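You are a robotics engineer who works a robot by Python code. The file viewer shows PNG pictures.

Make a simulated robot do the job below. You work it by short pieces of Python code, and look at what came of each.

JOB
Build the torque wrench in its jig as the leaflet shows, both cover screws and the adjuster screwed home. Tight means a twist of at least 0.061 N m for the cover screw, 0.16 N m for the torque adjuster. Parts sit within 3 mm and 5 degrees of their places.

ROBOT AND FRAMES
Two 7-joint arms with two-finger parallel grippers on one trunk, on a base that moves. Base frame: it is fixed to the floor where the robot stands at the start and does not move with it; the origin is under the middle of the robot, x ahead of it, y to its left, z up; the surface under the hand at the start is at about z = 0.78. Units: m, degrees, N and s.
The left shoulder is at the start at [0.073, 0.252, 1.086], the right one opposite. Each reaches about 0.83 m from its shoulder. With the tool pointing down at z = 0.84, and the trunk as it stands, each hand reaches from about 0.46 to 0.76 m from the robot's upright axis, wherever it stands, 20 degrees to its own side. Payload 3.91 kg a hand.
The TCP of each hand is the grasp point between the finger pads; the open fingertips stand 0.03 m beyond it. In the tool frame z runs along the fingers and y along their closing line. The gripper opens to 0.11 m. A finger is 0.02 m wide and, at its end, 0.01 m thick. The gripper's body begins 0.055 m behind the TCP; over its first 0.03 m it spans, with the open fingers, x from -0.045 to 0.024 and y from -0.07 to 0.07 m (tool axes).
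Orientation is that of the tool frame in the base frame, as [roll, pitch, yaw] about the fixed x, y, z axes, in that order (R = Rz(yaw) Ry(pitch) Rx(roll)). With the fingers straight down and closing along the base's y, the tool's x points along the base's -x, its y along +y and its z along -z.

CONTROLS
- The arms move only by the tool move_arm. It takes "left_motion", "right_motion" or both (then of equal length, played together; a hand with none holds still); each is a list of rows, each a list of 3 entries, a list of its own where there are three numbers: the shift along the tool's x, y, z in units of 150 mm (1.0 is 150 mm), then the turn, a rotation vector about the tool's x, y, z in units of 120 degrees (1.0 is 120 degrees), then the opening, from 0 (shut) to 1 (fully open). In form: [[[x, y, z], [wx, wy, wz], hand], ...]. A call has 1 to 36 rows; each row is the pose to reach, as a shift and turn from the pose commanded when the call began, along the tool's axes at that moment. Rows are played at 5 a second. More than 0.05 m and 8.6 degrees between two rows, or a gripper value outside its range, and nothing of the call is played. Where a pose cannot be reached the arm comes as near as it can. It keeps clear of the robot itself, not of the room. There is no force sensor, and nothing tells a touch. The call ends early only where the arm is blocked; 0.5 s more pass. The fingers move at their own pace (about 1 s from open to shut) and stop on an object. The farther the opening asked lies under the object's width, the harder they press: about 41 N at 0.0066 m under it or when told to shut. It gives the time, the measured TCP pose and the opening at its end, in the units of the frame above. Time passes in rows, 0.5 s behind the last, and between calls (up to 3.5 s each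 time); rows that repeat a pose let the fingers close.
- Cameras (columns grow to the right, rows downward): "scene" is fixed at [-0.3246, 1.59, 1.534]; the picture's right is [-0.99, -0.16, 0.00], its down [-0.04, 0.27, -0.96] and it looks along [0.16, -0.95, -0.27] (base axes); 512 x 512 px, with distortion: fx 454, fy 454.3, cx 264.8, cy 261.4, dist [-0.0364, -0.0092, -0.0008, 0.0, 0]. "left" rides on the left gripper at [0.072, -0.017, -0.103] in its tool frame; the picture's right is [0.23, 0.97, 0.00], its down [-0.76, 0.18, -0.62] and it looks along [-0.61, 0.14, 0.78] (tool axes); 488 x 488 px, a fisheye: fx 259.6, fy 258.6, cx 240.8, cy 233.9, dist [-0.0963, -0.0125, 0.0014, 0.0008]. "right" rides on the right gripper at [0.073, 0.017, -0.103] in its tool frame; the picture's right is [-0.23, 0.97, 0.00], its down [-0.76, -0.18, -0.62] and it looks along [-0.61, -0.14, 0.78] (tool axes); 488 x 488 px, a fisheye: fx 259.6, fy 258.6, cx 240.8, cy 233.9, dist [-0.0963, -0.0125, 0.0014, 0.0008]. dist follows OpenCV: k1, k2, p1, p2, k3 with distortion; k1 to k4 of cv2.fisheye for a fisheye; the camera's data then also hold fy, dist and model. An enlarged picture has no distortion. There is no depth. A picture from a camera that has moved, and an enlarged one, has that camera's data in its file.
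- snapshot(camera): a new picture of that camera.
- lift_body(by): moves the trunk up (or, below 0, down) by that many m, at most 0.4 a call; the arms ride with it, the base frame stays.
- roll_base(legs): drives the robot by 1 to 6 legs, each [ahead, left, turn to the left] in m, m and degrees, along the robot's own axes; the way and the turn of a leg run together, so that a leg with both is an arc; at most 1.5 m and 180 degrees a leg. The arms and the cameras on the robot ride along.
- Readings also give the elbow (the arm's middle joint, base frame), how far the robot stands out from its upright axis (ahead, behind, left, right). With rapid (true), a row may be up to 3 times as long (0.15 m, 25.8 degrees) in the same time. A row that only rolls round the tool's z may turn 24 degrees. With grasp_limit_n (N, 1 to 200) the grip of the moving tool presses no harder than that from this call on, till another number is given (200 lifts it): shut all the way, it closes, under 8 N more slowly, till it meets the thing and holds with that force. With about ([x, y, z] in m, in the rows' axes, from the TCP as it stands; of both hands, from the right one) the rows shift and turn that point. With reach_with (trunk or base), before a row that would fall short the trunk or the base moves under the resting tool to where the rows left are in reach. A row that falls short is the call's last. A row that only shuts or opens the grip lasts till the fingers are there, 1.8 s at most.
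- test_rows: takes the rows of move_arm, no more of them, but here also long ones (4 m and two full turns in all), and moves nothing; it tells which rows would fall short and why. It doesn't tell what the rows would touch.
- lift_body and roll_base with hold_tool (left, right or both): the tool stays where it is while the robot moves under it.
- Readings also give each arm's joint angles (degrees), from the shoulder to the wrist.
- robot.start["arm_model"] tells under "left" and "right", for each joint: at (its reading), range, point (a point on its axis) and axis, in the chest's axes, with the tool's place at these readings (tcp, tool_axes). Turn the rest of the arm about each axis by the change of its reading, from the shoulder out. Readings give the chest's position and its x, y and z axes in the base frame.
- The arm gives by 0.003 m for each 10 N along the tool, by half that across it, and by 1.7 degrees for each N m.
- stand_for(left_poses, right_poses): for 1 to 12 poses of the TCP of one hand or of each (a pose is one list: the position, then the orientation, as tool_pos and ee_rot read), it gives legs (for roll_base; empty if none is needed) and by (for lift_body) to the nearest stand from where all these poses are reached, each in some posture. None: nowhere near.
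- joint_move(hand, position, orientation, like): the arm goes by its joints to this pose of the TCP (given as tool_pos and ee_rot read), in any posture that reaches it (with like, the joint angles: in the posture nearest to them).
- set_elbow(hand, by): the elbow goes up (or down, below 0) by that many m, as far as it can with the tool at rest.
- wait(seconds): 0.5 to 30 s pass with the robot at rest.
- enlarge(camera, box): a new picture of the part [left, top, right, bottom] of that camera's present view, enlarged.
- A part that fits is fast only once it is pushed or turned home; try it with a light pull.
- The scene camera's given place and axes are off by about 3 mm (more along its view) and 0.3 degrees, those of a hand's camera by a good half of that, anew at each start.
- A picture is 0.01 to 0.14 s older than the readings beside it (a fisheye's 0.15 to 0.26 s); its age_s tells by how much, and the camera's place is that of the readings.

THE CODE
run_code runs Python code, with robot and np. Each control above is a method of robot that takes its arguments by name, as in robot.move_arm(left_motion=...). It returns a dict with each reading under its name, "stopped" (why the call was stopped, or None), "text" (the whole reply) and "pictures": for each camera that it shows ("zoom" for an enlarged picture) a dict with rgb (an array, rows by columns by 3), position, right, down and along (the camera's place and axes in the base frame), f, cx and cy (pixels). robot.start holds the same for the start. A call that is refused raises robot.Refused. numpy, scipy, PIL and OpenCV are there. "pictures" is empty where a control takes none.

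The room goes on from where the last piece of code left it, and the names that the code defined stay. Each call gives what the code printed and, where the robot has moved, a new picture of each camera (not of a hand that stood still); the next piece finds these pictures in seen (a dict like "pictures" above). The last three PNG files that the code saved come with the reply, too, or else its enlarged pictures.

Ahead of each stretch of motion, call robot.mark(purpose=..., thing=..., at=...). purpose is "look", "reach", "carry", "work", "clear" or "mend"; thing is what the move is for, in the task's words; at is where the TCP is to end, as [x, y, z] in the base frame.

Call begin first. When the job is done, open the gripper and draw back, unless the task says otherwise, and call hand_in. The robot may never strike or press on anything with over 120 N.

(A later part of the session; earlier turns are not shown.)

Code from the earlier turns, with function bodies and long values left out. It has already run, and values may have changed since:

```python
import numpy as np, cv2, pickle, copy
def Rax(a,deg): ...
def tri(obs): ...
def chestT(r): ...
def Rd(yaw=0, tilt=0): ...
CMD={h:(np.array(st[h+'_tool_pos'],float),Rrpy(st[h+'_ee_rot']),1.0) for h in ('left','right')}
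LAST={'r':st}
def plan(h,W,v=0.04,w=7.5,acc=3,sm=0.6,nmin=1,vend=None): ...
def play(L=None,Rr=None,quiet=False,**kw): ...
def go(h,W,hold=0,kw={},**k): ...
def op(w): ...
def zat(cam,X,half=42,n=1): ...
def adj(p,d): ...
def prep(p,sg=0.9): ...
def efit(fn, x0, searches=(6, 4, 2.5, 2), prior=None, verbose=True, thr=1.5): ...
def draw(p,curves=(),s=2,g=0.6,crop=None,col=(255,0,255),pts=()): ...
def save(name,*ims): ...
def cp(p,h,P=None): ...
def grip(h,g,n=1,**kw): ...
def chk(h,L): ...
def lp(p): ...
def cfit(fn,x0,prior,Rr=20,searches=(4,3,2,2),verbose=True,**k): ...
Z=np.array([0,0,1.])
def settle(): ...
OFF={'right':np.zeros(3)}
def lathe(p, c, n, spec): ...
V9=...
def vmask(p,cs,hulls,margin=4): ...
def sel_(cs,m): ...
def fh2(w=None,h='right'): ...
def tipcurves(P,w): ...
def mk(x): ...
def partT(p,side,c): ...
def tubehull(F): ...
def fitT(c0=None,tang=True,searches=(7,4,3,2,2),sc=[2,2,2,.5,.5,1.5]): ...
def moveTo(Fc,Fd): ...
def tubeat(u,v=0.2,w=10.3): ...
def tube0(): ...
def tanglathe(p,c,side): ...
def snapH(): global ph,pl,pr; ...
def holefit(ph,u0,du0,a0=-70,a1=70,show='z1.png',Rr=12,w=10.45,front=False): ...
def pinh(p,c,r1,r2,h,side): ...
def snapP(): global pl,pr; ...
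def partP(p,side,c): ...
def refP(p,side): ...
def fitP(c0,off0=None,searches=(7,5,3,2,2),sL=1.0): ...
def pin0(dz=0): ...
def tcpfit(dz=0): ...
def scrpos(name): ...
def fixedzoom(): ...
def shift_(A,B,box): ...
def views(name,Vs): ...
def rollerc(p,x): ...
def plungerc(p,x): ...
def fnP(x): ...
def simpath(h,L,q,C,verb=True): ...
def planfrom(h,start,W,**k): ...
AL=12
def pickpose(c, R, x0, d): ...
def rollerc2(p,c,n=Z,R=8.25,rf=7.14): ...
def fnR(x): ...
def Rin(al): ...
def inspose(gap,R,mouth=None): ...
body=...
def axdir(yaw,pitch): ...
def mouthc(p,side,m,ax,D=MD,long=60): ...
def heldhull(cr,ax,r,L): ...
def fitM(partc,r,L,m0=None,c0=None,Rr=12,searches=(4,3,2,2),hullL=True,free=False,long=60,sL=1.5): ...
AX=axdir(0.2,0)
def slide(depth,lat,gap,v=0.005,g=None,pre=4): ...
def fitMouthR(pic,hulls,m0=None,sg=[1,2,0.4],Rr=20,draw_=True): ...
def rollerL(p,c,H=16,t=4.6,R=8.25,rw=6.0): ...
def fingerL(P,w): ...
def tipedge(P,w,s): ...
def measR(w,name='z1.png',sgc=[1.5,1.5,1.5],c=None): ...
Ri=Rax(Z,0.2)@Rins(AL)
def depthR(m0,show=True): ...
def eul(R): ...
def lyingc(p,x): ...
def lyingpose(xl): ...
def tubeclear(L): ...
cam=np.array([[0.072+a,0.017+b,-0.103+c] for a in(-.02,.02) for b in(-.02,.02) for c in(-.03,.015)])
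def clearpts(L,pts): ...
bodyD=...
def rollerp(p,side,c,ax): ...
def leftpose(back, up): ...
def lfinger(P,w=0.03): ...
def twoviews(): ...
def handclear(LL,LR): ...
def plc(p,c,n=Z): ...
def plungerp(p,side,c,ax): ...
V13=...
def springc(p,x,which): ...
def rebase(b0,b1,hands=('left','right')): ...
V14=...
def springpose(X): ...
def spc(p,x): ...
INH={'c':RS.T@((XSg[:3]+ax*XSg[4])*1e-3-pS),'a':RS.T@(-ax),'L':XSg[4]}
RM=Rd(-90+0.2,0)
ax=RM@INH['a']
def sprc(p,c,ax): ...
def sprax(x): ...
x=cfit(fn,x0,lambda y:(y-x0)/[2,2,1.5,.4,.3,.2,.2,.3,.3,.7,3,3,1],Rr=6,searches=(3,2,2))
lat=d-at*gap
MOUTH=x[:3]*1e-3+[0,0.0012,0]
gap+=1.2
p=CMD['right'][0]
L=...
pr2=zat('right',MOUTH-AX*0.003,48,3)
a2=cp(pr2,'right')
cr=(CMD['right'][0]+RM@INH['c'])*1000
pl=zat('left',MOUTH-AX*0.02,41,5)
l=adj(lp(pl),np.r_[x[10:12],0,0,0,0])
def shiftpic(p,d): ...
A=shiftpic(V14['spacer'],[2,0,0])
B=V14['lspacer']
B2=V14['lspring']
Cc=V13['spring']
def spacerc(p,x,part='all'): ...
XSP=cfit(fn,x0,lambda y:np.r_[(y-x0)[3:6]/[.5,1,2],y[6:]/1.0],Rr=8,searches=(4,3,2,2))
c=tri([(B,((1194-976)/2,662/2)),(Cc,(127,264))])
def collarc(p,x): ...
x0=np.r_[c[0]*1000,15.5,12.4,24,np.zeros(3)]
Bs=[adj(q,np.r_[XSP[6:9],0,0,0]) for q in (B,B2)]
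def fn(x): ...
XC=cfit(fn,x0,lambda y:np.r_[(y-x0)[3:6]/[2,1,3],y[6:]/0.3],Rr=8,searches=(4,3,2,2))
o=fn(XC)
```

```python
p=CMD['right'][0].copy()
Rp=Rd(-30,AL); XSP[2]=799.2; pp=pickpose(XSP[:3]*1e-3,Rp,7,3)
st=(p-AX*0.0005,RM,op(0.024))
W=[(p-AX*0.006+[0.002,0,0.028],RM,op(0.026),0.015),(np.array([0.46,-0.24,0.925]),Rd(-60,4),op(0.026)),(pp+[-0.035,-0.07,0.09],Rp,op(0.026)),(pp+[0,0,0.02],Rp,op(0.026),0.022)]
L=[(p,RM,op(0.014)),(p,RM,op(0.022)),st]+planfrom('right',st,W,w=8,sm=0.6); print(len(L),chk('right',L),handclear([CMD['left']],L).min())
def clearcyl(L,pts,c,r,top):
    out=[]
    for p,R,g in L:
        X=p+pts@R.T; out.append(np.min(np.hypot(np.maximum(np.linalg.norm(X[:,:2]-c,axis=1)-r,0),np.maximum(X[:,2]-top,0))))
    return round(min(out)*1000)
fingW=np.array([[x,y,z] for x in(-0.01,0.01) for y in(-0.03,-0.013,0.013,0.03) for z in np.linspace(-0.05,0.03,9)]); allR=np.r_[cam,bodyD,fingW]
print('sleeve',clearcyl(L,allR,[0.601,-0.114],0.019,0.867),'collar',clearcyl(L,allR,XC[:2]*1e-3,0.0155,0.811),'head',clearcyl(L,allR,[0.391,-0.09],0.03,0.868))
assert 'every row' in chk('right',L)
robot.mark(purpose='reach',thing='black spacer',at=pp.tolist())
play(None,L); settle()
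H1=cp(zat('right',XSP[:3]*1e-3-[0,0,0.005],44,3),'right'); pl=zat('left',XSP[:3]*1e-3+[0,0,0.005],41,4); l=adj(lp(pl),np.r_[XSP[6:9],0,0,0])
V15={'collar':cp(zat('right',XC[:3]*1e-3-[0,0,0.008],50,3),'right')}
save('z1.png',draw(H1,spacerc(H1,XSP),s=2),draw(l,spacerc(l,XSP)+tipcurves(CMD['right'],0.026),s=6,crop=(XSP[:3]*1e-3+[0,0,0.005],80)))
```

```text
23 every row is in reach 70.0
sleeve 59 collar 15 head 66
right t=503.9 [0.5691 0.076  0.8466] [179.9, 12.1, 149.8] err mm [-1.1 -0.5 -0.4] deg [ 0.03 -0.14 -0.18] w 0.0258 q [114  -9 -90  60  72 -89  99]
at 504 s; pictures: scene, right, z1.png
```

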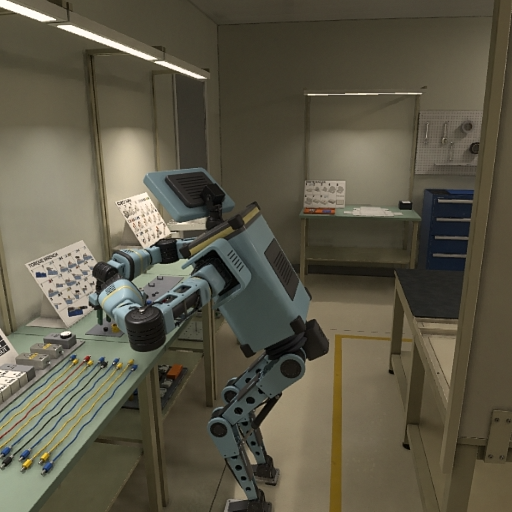

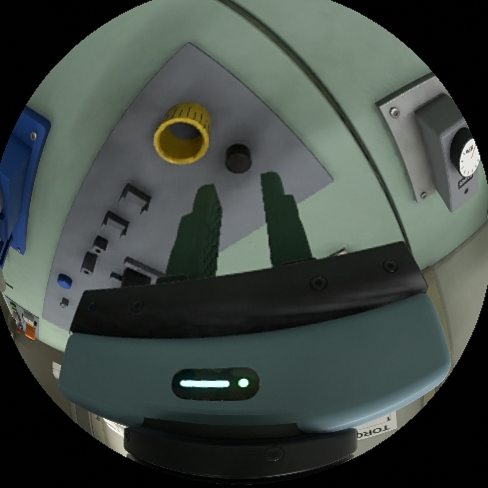

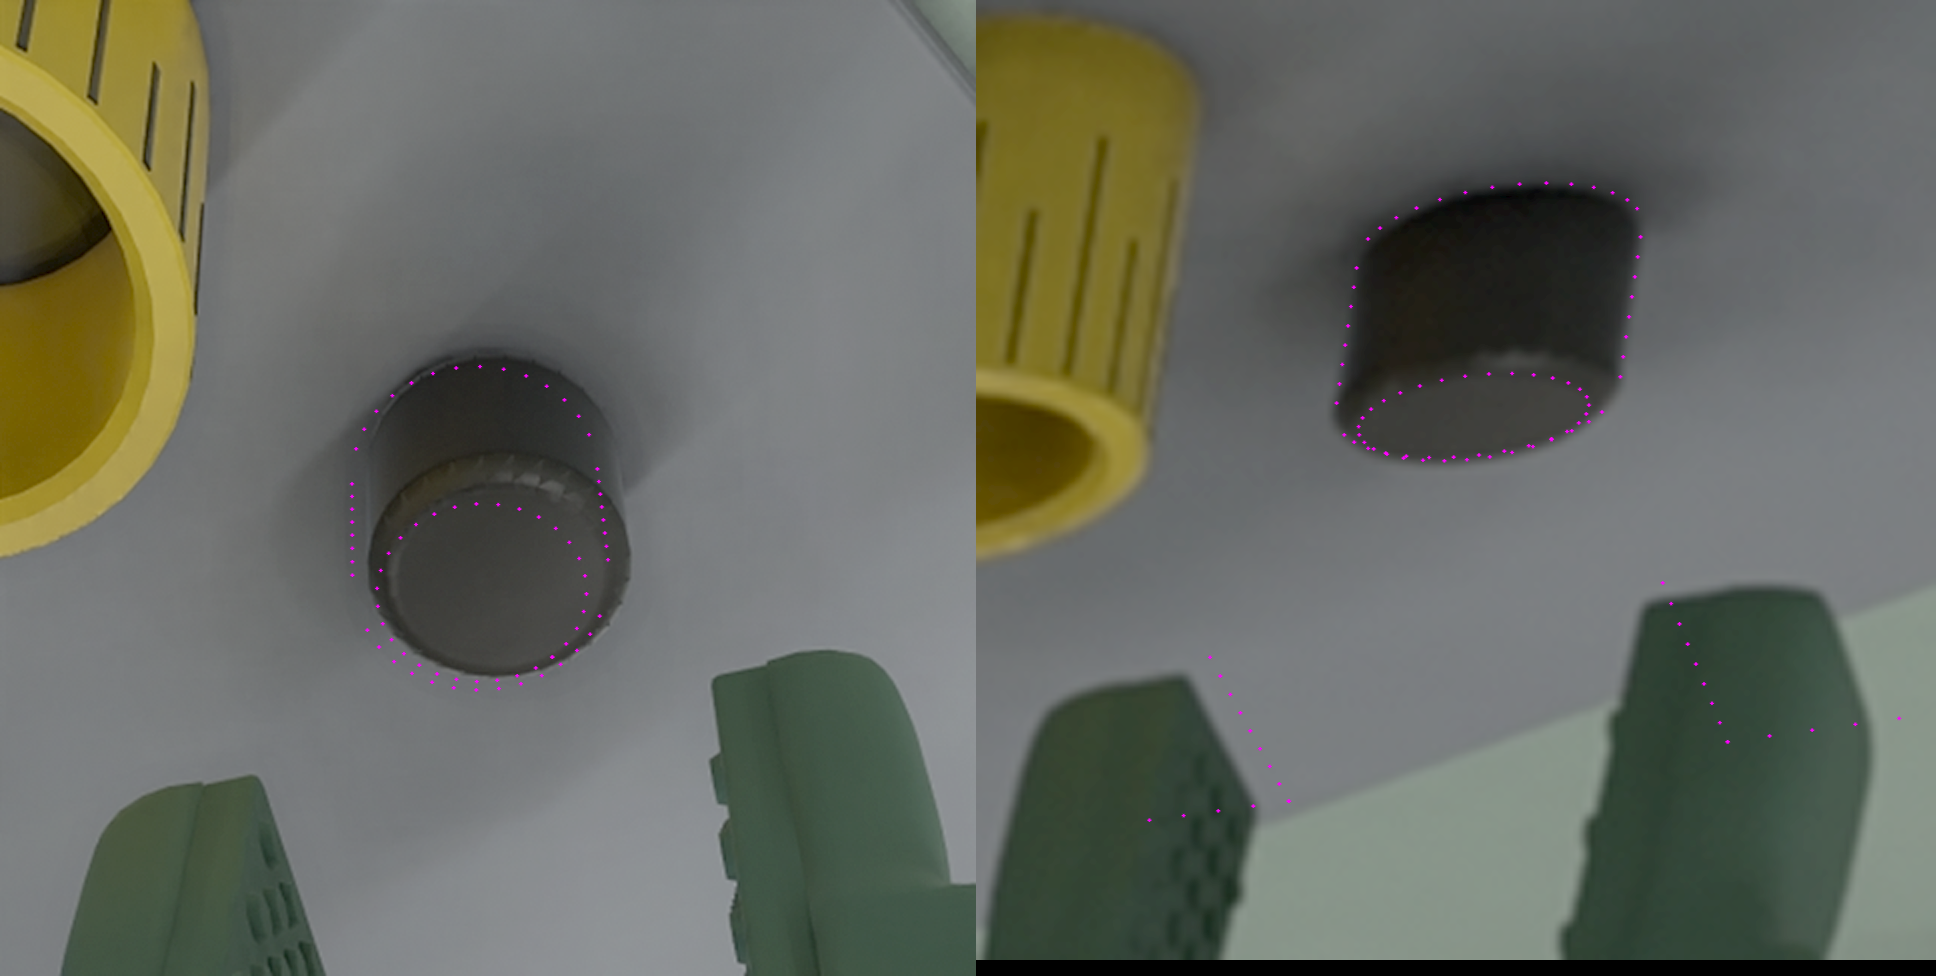

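```python
def fingE(P,w):
    f=lambda x,y,z:P[0]+P[1]@[x,y,z]
    return [np.array([f(0.0098,s*(w/2+y),0.0297) for y in np.linspace(0.002,0.006,6)]) for s in(1,-1)]+[np.array([f(x,-(w/2+0.0007),0.0298) for x in np.linspace(-0.007,0.007,8)])]
def measS(H1,pl,w,c,d0,Rr=14,hideL=False):
    l0=lp(pl); l0['_g']=prep(pl); P=CMD['right'][:2]; fg=[h-OFF['right'] for h in fh2(w)]
    X=lambda c: np.r_[c,8.24,6.69,14.1]
    MR=vmask(H1,spacerc(H1,X(c)),fg,3); l1=adj(l0,np.r_[d0,0,0,0]); ML=vmask(l1,spacerc(l1,X(c))[1:],fg,3)
    def fn(x):
        l=adj(l0,np.r_[x[3:6],0,0,0]); return [(H1,sel_(spacerc(H1,X(x[:3])),MR)),(l,sel_(spacerc(l,X(x[:3]))[1:],ML)),(l,fingE(P,w))]
    x0=np.r_[c,d0]; pri=lambda y:(y-x0)/[2,2,2,2,2,1]
    x=cfit(fn,x0,pri,Rr=Rr,searches=(3,2,2)) if Rr else efit(fn,x0,searches=(4,3,2),prior=pri); o=fn(x)
    save('z1.png',draw(*o[0],s=5,crop=(x[:3]*1e-3-[0,0,0.004],95)),draw(o[1][0],o[1][1]+o[2][1],s=6,crop=(x[:3]*1e-3+[0,0,0.004],80)))
    t=P[1].T@(x[:3]-P[0]*1000); a=P[1].T@[0,0,-1]; d=(30-t[2])/a[2]; print('in tool',t.round(2),'d %.2f x0 %.2f'%(d,t[0]+d*a[0])); return x
xs=measS(H1,pl,0.026,XSP[:3]+[0.5,1,-0.5],XSP[6:9])
```

```text
shifts [array([ 1., -2.]), array([-3.,  1.]), array([-5.,  1.])]
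fit [570.11  78.09 798.6    1.37  -0.29  -0.49] 
 sd [0.2  0.16 0.33 0.67 0.33 0.91] medres 0.12
in tool [10.93  1.3  47.16] d -17.54 x0 7.28
at 504 s; pictures: z1.png
```

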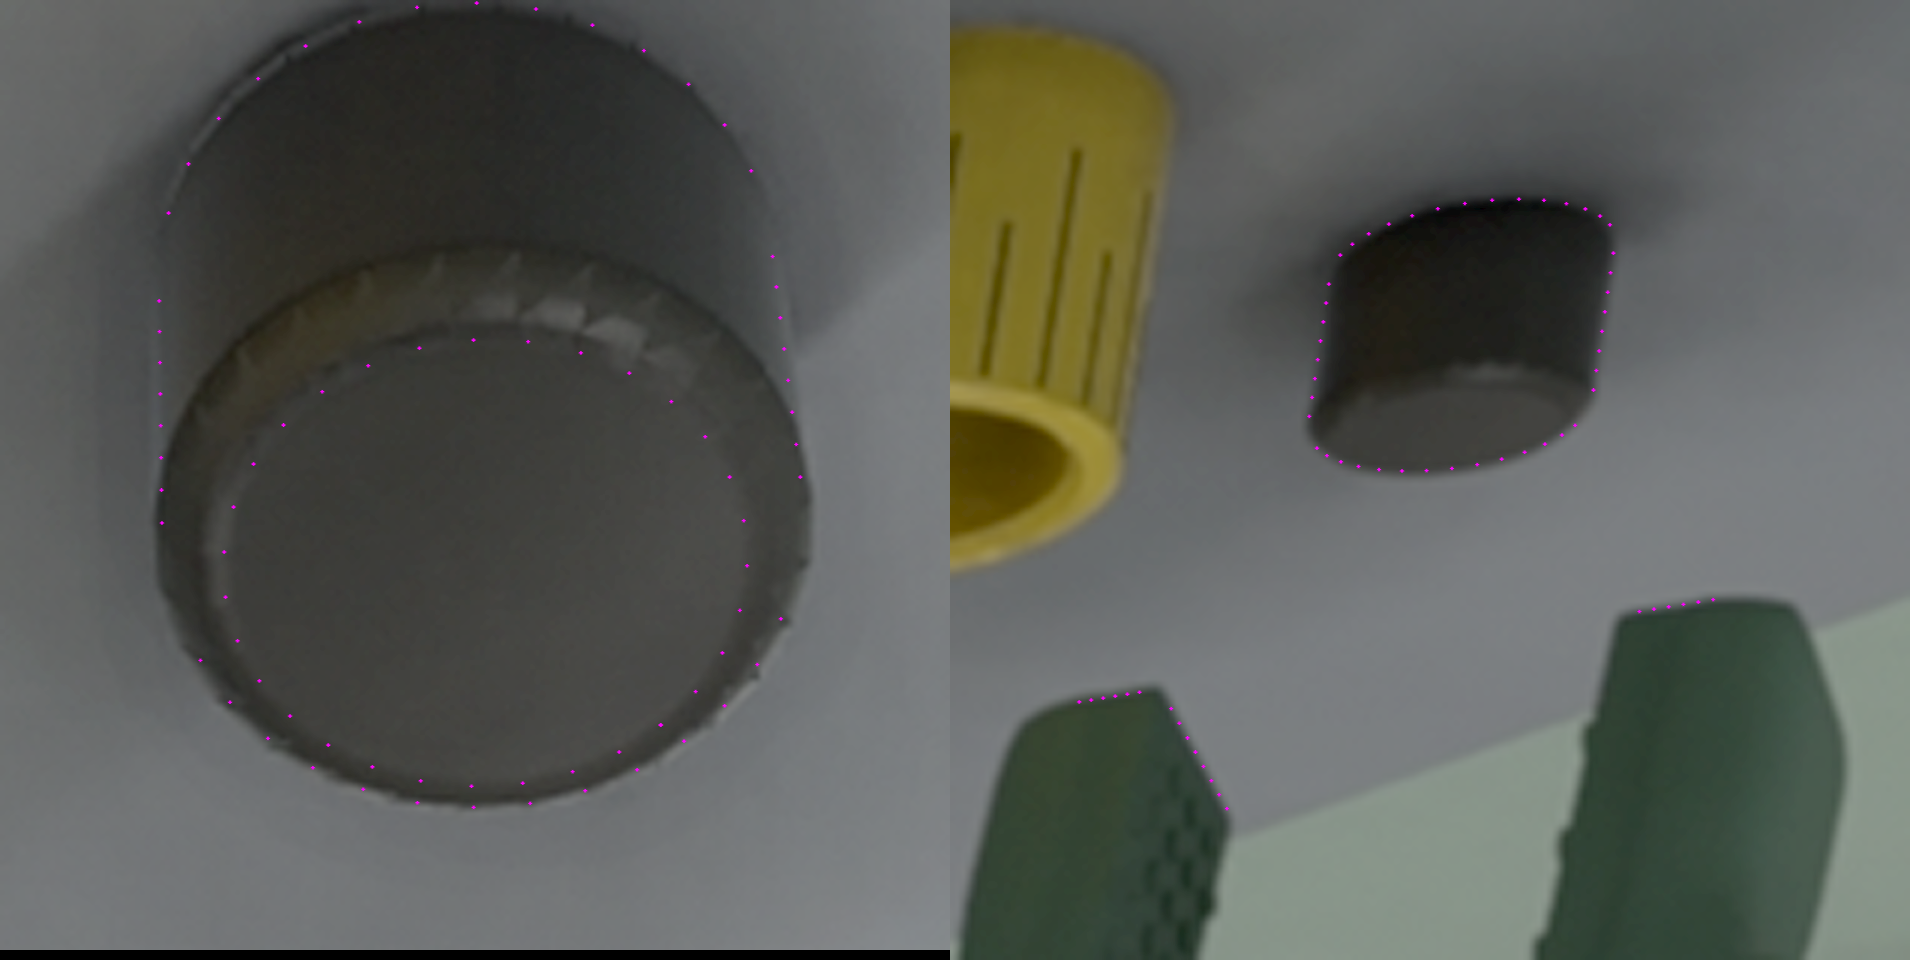

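```python
pp=pickpose(xs[:3]*1e-3,Rp,7.3,2.8)
go('right',[(pp+[0,0,0.008],Rp,op(0.024),0.007),(pp,Rp,op(0.022),0.003)],sm=0.3); settle()
H1=cp(zat('right',xs[:3]*1e-3-[0,0,0.005],44,3),'right'); pl=zat('left',xs[:3]*1e-3+[0,0,0.005],41,4)
xs2=measS(H1,pl,0.022,xs[:3],xs[3:6],Rr=8)
```

```text
right t=506.1 [0.5703 0.0786 0.8255] [180.0, 12.1, 149.8] err mm [-0.6  1.  -1.2] deg [-0.05 -0.09 -0.2 ] w 0.0227 q [112 -10 -91  58  71 -87  99]
shifts [array([-6., -2.]), array([1., 0.]), array([1., 1.])]
fit [569.62  77.8  798.33   1.04  -0.75  -0.27] 
 sd [0.25 0.21 0.36 0.74 0.41 0.9 ] medres 0.05
in tool [ 7.05 -0.5  27.47] d 2.59 x0 7.59
at 507 s; pictures: scene, right, z1.png
```

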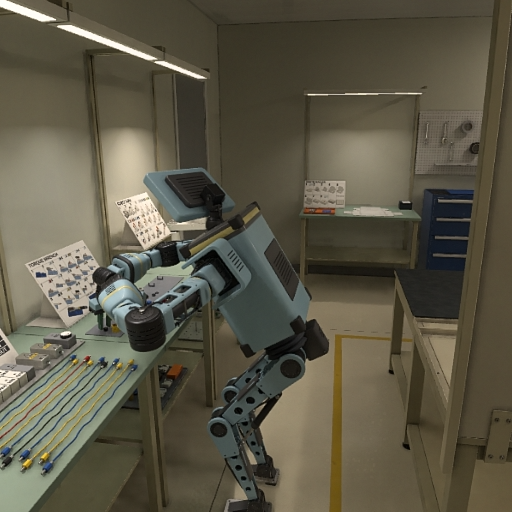

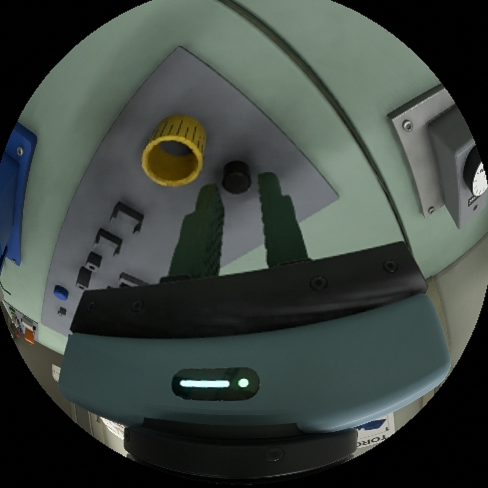

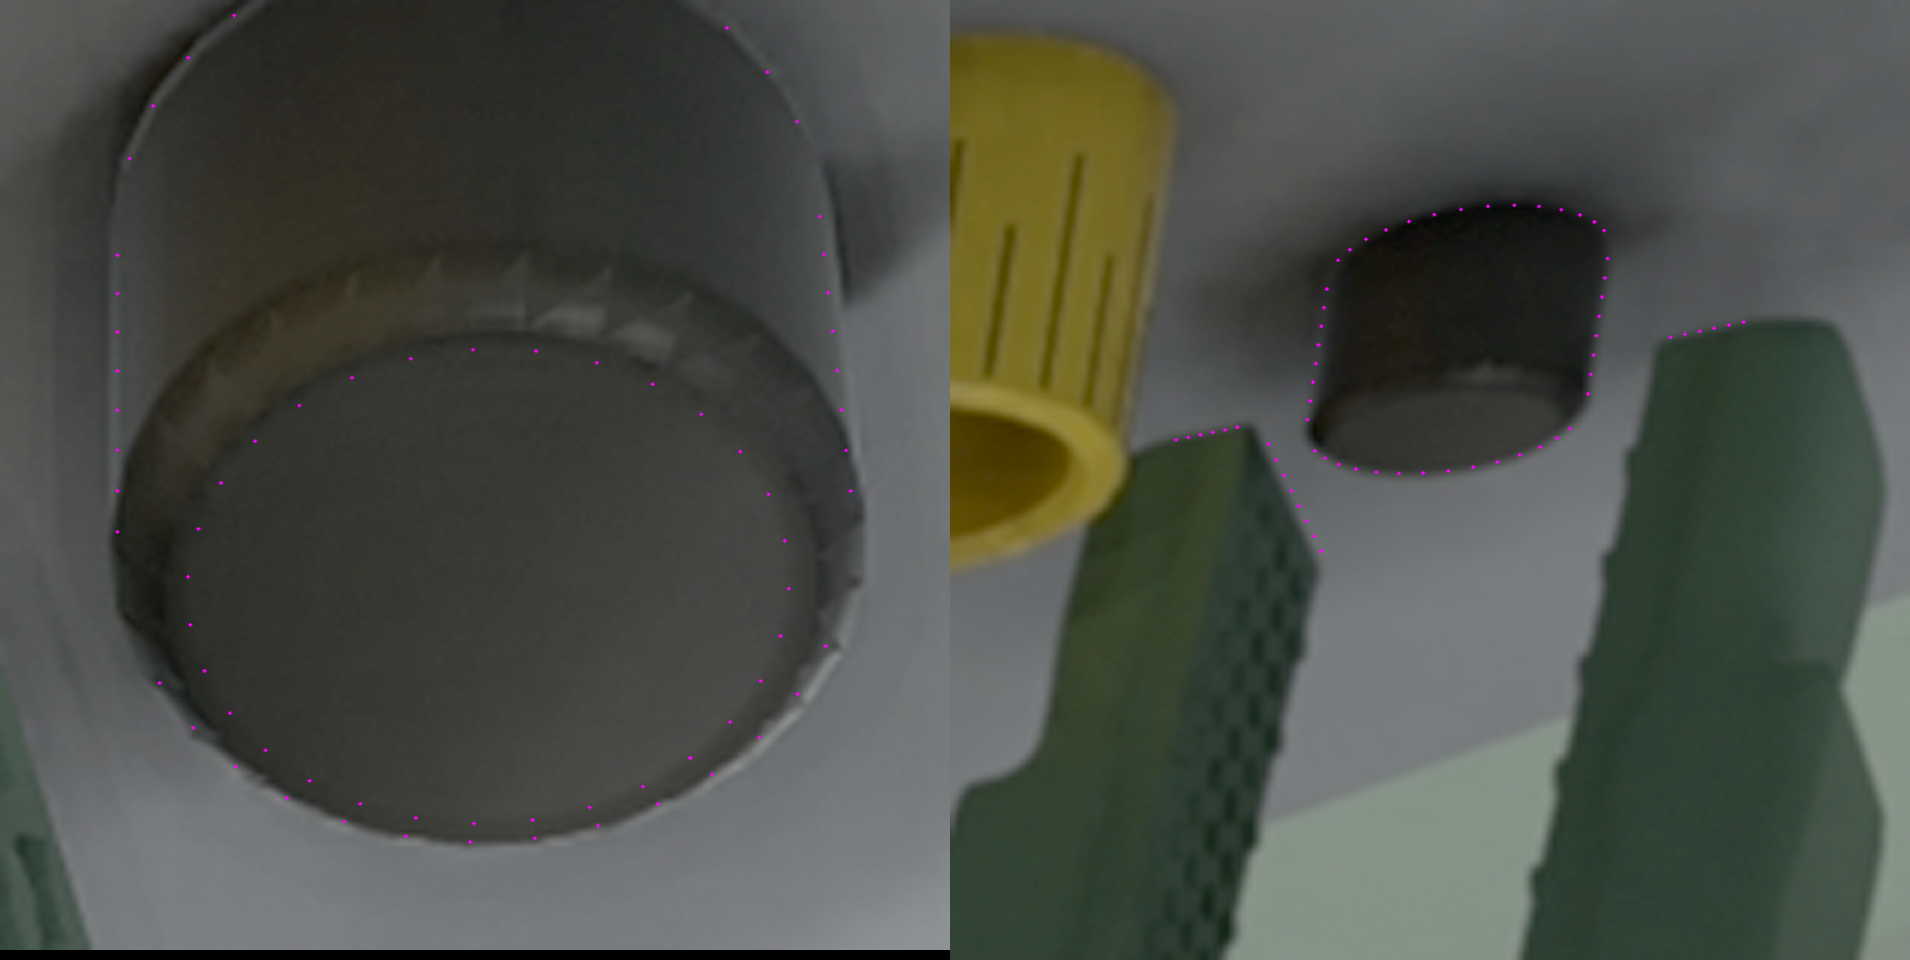

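```python
grip('right',0,grasp_limit_n=12); settle()
H1=cp(zat('right',xs[:3]*1e-3-[0,0,0.005],44,3),'right'); pl=zat('left',xs[:3]*1e-3+[0,0,0.005],41,4)
xs3=measS(H1,pl,LAST['r']['right_gripper_width']+0.0004,xs2[:3]+Rp[:,1]*0.5,xs2[3:6],Rr=0)
INH={'c':Rp.T@(xs3[:3]*1e-3-pp),'a':Rp.T@np.array([0,0,-1.]),'L':14.0}
MOUTH=np.array([0.3907,-0.3092,0.8390]); pi=inspose(14,Ri)
W=[(pp+[0,0,0.035],Rp,0,0.012),(np.array([0.515,-0.02,0.915]),Rd(-35,8),0),(np.array([0.47,-0.33,0.915]),Rax([1,0,0],35)@Rd(-70,AL),0),(pi-AX*0.02+[0.008,0,0.012],Ri,0),(pi,Ri,0,0.01)]
L=plan('right',W,w=7.5,sm=0.7); print(len(L),chk('right',L),handclear([CMD['left']],L).min(),min((p+body@R.T)[:,2].min() for p,R,g in L))
held=np.array([INH['c']+INH['a']*0.014+[a,b,0] for a in(-.008,.008) for b in(-.008,.008)]); allH=np.r_[allR,held]
print('sleeve',clearcyl(L,allH,[0.601,-0.114],0.019,0.867),'collar',clearcyl(L,held,XC[:2]*1e-3,0.0155,0.811),'head',clearcyl(L,allH,[0.391,-0.09],0.03,0.868),clearpts(L,allH))
simpath('right',L,np.array(LAST['r']['right_joint angles']),chestT(LAST['r']))
```

```text
right t=507.6 [0.5702 0.0786 0.8257] [180.0, 12.1, 149.8] err mm [-0.7  1.  -1. ] deg [-0.05 -0.09 -0.2 ] w 0.0161 q [112  -9 -91  58  71 -87  99]
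fit [569.69  78.33 798.43   1.09  -0.94  -0.11] 
 sd [0.17 0.15 0.27 0.69 0.38 0.88] medres 0.03
in tool [ 7.23 -0.01 27.33] d 2.73 x0 7.79
28 every row is in reach 67.0 0.8050329870642761
sleeve 57 collar 13 head 62 [ 91.  95. 100. 108. 114. 120. 110.  99.  92.  85.  78.  73.  67.  63.  59.  53.  46.  38.  32.  29.  27.  25.  27.  29.  24.  18.  14.  12.]
  q [ 25.  64.  -6.  94. 142. -83.  83.] minmargin 2 maxerr 0.0000 elbow [ 0.088 -0.556  0.935] wrist [ 0.392 -0.551  0.877] sum|dq| [115. 112.  93.  80. 110.  38.  90.]
at 508 s; pictures: scene, right, z1.png
```

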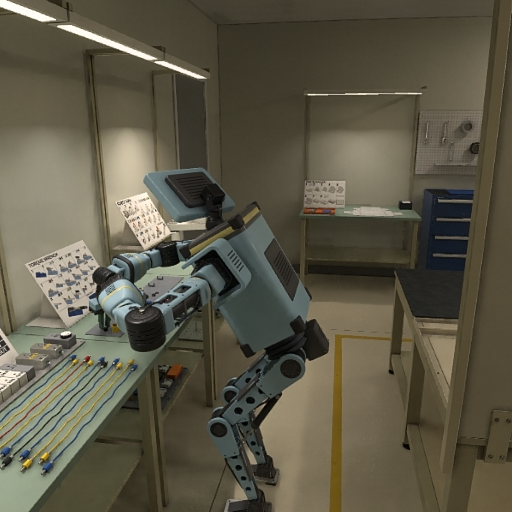

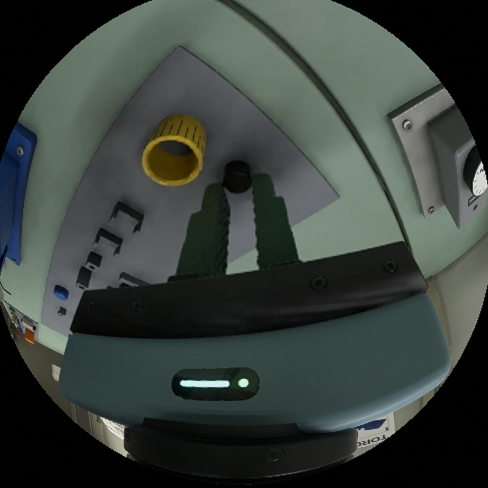

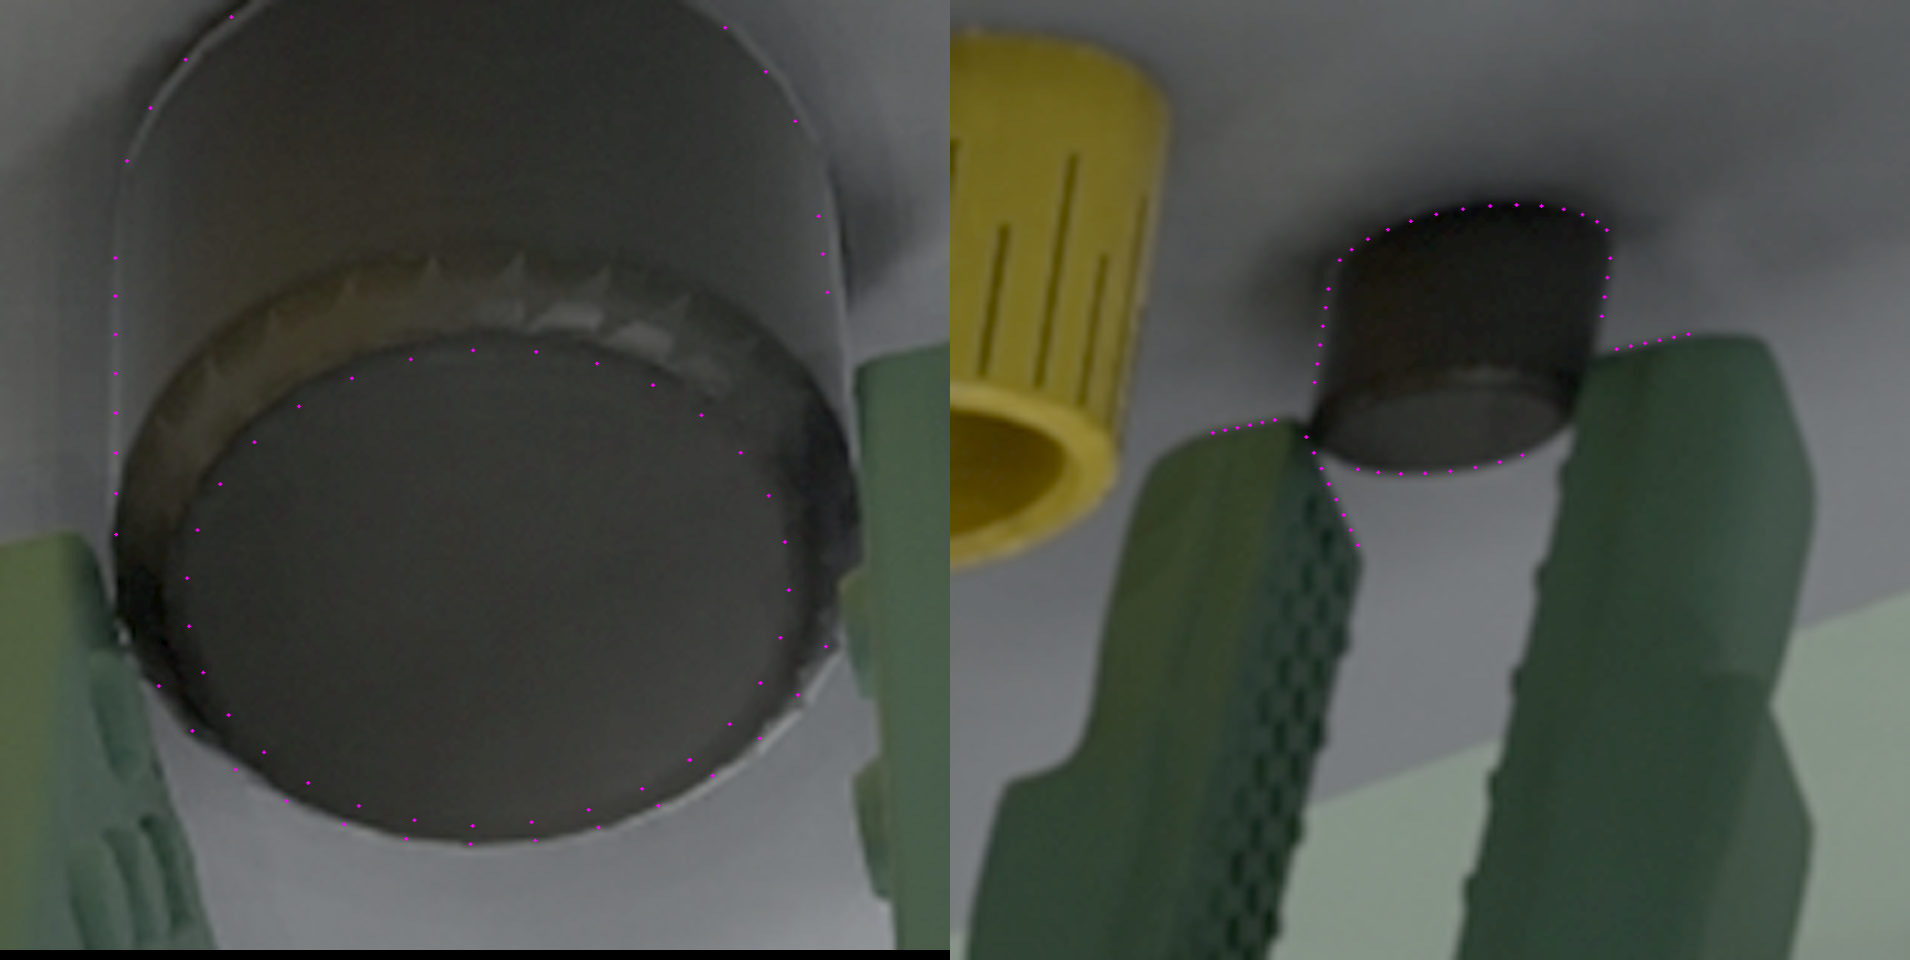

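```python
robot.mark(purpose='carry',thing='black spacer',at=inspose(-10.7,Ri).tolist())
play(None,L); settle(); print(LAST['r']['right_elbow'])
pr=zat('right',MOUTH-AX*0.013,50,3); pl=zat('left',MOUTH-AX*0.02,41,5)
LADJ=np.r_[0.9,1.07,0,0,0,0]
a=cp(pr,'right'); l=adj(lp(pl),LADJ); cr=(CMD['right'][0]+Ri@INH['c'])*1000
def spacerp(p,side,c,ax):
    if side=='right': return lathe(p,c,-ax,[('full',0,6.95,32),('sil',3,8.3,12),('near',12.7,8.3,70),('far',0.9,8.1,70)])
    return lathe(p,c,-ax,[('near',1.3,8.3,70)])
save('z1.png',draw(a,mouthc(a,'right',MOUTH*1000,AX)+spacerp(a,'right',cr,AX),s=2),draw(l,mouthc(l,'left',MOUTH*1000,AX)+spacerp(l,'left',cr,AX)+tipcurves(CMD['right'],0.016),s=8,crop=(MOUTH-AX*0.02,60)))
```

```text
right t=514.0 [ 0.3898 -0.3657  0.8376] [179.3, -77.8, 91.0] err mm [-1.1 -0.3 -0. ] deg [-0.2  -0.15  0.12] w 0.0161 q [ 59  81 -58  94 164 -73  64]
[0.1228, -0.5816, 1.0259]
at 515 s; pictures: scene, right, z1.png
```

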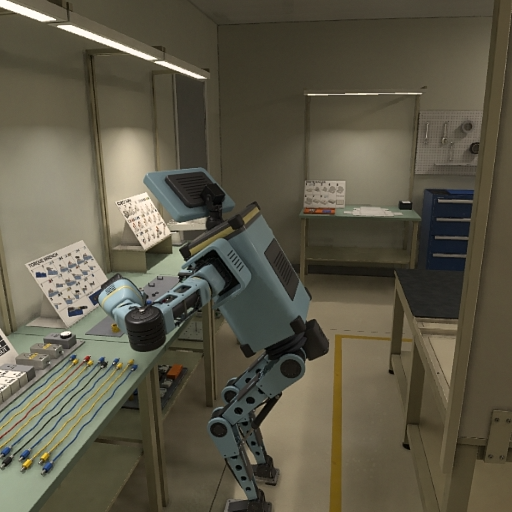

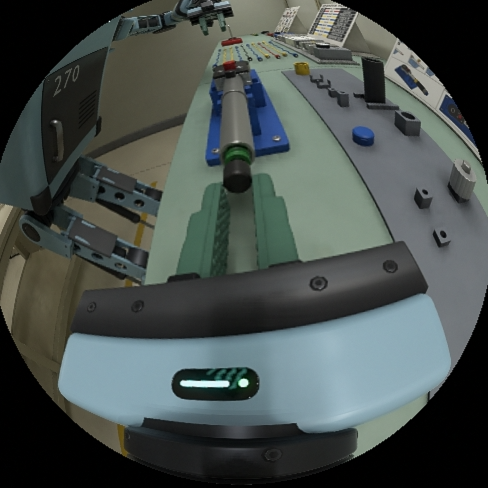

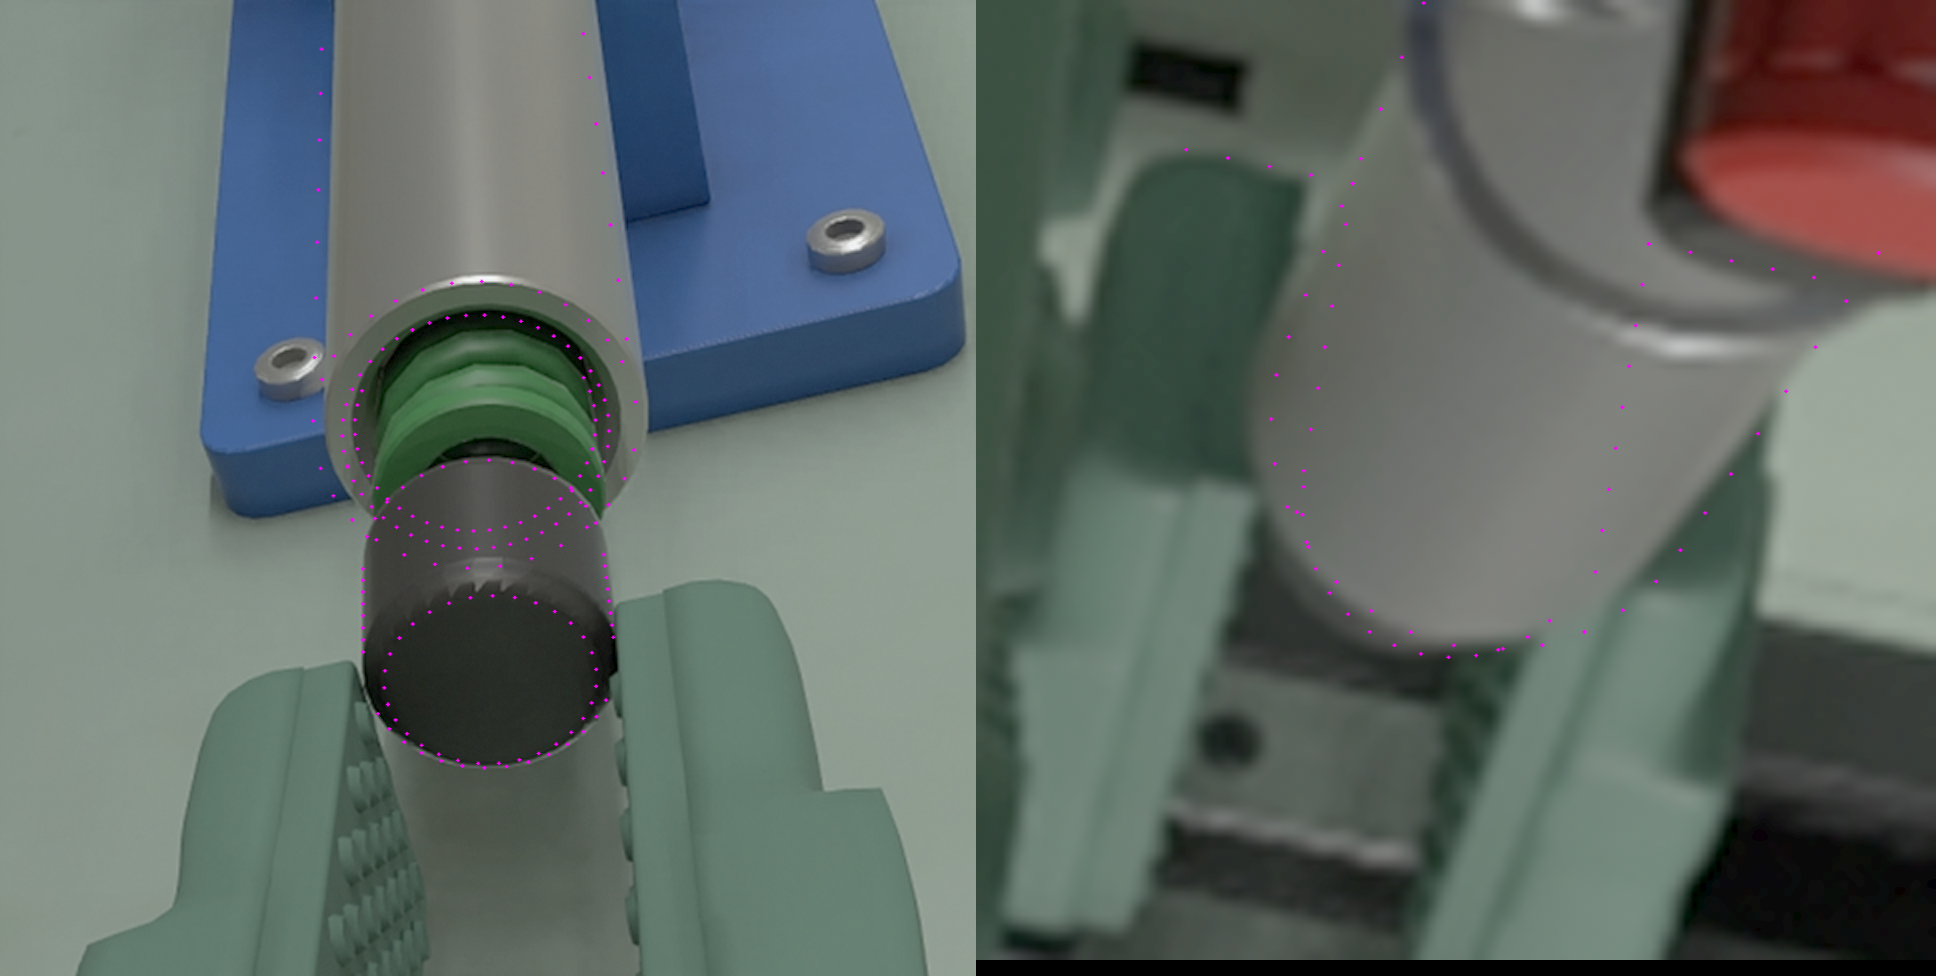

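```python
def fingL(P,w):
    f=lambda x,y,z:P[0]+P[1]@[x,y,z]
    return [np.array([f(sx*0.0098,-(w/2+y),0.0297) for y in np.linspace(0.0012,0.0055,7)]) for sx in(1,-1)]+[np.array([f(x,-(w/2+0.0007),0.0298) for x in np.linspace(-0.009,-0.005,4)])]
def fitM2(pr,pl,r,L,partR,w,m0=None,d0=None,Rr=10,show=True):
    P=CMD['right'][:2]; a=cp(pr,'right'); a['_g']=prep(pr); l0=lp(pl); l0['_g']=prep(pl)
    c0=(P[0]+P[1]@INH['c'])*1000; ax=P[1]@INH['a']; m0=MOUTH*1000 if m0 is None else m0; d0=LADJ[:2] if d0 is None else d0
    fg=[h-OFF['right'] for h in fh2()]
    M1=vmask(a,mouthc(a,'right',m0,AX,long=50),fg+heldhull(c0,ax,r,L+8),8); M2=vmask(a,partR(a,'right',c0,ax),fg,2)
    def fn(x):
        at=axdir(*x[3:5]); l=adj(l0,np.r_[x[8:10],0,0,0,0])
        return [(a,sel_(mouthc(a,'right',x[:3],at,long=50),M1)),(a,sel_(partR(a,'right',x[5:8],ax),M2)),(l,lathe(l,x[:3],-at,[('near',0.7,11.93,75),('sil',2,11.93,60)])),(l,fingL(P,w))]
    x0=np.r_[m0,0.2,0,c0,d0]
    x=cfit(fn,x0,lambda y:np.r_[(y-x0)[:5]/[2,2,2,.5,.5],P[1].T@(y-x0)[5:8]/[.3,.2,.3],(y-x0)[8:]/2],Rr=Rr,searches=(3,2,2),verbose=False); o=fn(x)
    save('z1.png',draw(a,o[0][1]+o[1][1],s=2),draw(o[2][0],o[2][1]+o[3][1],s=8,crop=(x[:3]*1e-3-AX*0.01,60)))
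    at=axdir(*x[3:5]); d=x[:3]-(x[5:8]+ax*L); gap=d@at; lat=d-at*gap
    print('mouth',x[:3].round(2),x[3:5].round(2),'inhand',(P[1].T@(x[5:8]-P[0]*1000)).round(2),'dL',x[8:].round(2),'gap %.2f'%gap,'lat',lat.round(2)); return x,gap,lat
x,gap,lat=fitM2(pr,pl,8.3,14,spacerp,0.016,m0=MOUTH*1000+[0.9,0.4,0.2])
```

```text
mouth [ 391.65 -308.97  839.49] [-0.3   0.41] inhand [ 7.46  0.11 27.27] dL [2.99 1.88] gap 14.24 lat [ 0.71 -0.    0.15]
at 515 s; pictures: z1.png
```

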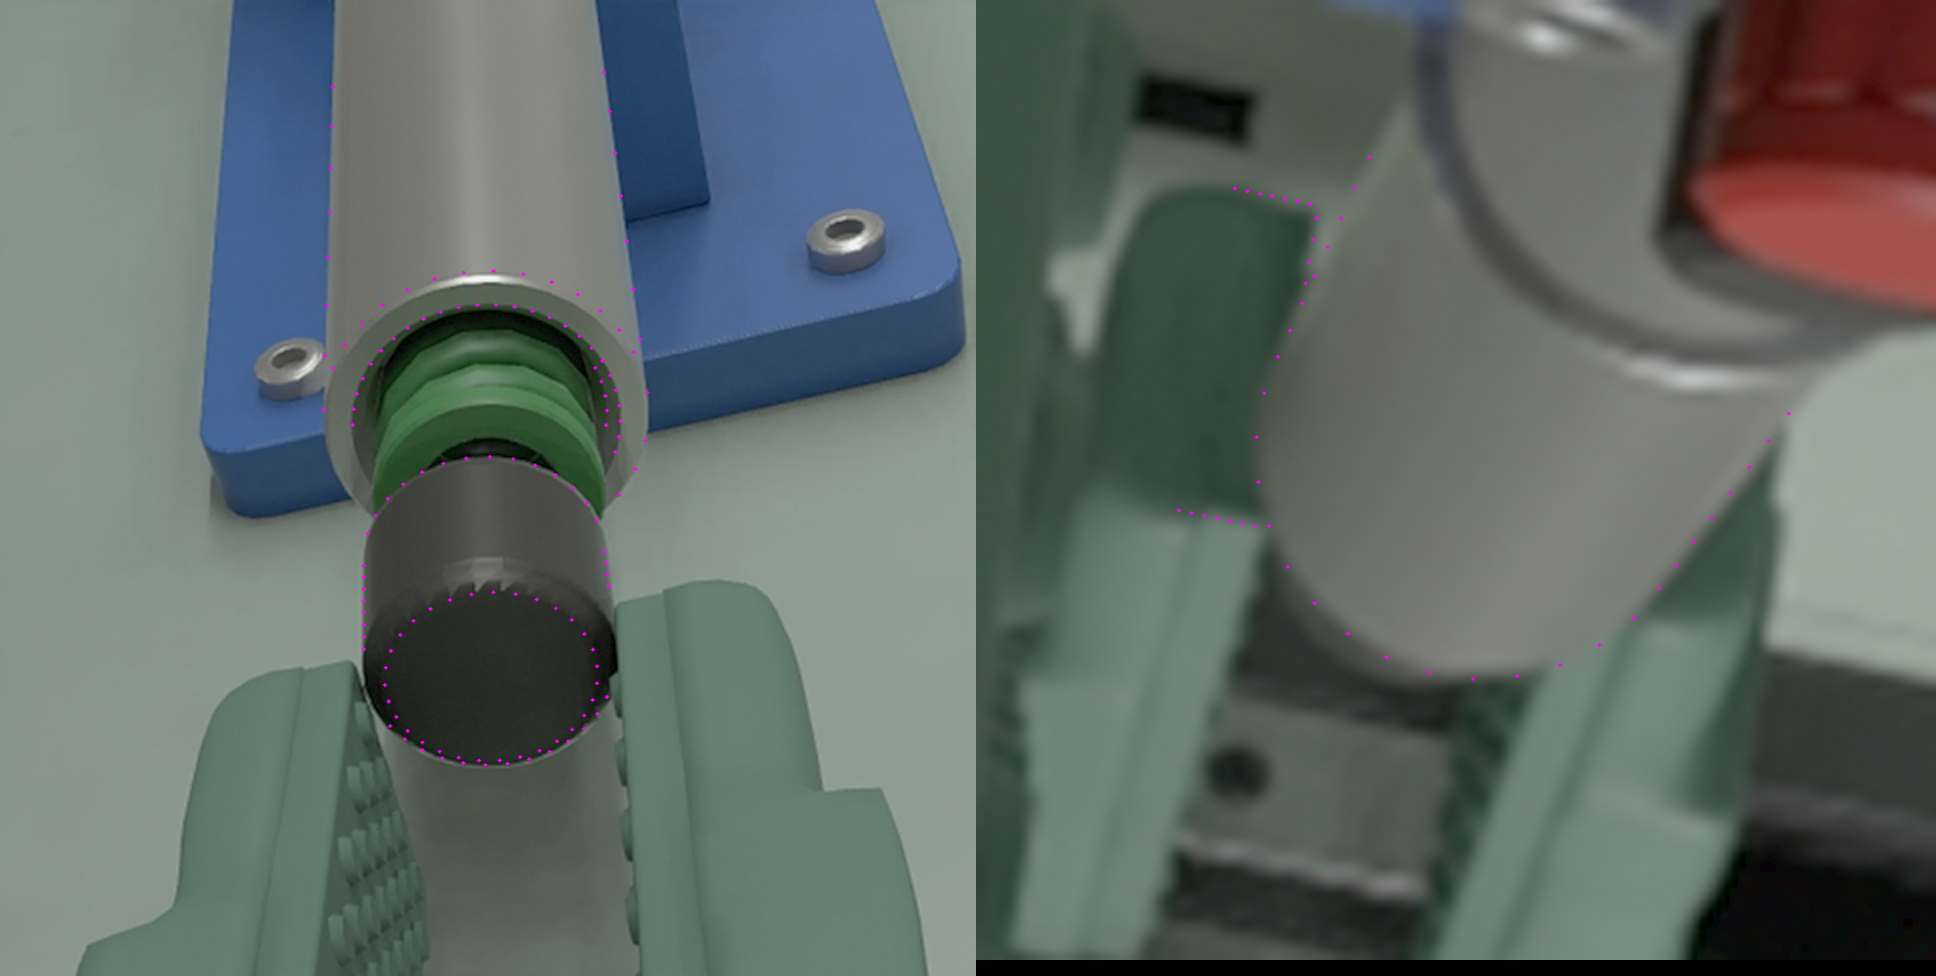

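```python
INH['c']=Ri.T@(x[5:8]*1e-3-CMD['right'][0]); MOUTH=x[:3]*1e-3-[0,0.0003,0]; LADJ[:2]=x[8:10]; AX=axdir(0.1,0)
robot.mark(purpose='work',thing='black spacer',at=inspose(-11,Ri).tolist())
slide(11.9,lat+[0.1,0,-0.1],gap-0.3,v=0.004)
pr=zat('right',MOUTH-AX*0.001,41,3); cr=(CMD['right'][0]+Ri@INH['c'])*1000; fg=[h-OFF['right'] for h in fh2()]
xm,a,cs=fitMouthR(pr,fg+heldhull(cr,AX,7,2),m0=MOUTH*1000+[0,0.8,0]); print(xm,'depth',(cr+AX*14-xm)@AX)
save('z1.png',draw(a,cs+lathe(a,cr,-AX,[('full',0,6.95,32)]),s=4,crop=(MOUTH-AX*0.001,125)))
```

```text
right t=516.7 [ 0.3913 -0.3393  0.8375] [179.2, -77.8, 91.2] err mm [-0.4  0.3 -0.2] deg [-0.2  -0.17  0.22] w 0.0161 q [ 59  80 -58  98 163 -69  66]
[ 391.7605 -309.2032  839.4059] depth 11.829989294448605
at 517 s; pictures: scene, right, z1.png
```

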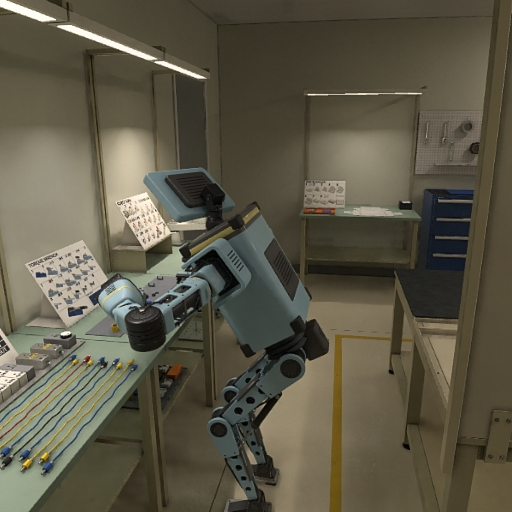

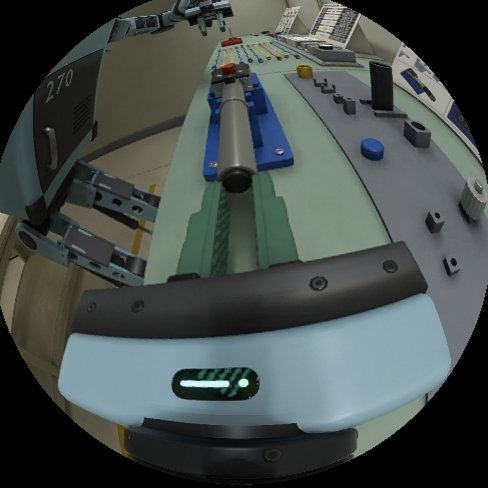

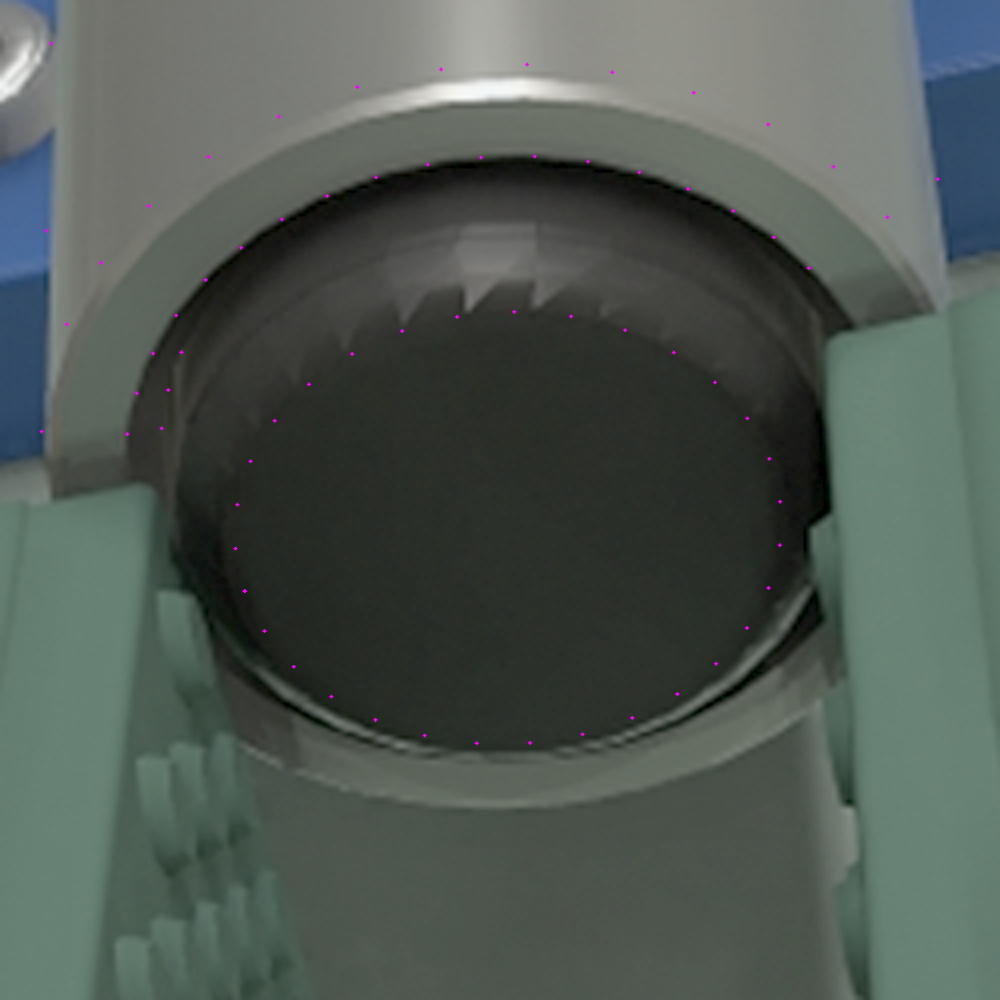

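```python
p=CMD['right'][0].copy()
play(None,[(p,Ri,op(0.012)),(p,Ri,op(0.0155)),(p,Ri,op(0.021))]); settle()
pr=zat('right',MOUTH-AX*0.001,41,3); a=cp(pr,'right')
save('z1.png',draw(a,s=4,crop=(MOUTH-AX*0.001,125)))
```

```text
right t=518.6 [ 0.3913 -0.3394  0.8375] [179.0, -77.8, 91.2] err mm [-0.4  0.2 -0.2] deg [-0.2  -0.21  0.02] w 0.0213 q [ 59  80 -58  98 163 -69  66]
at 519 s; pictures: scene, right, z1.png
```

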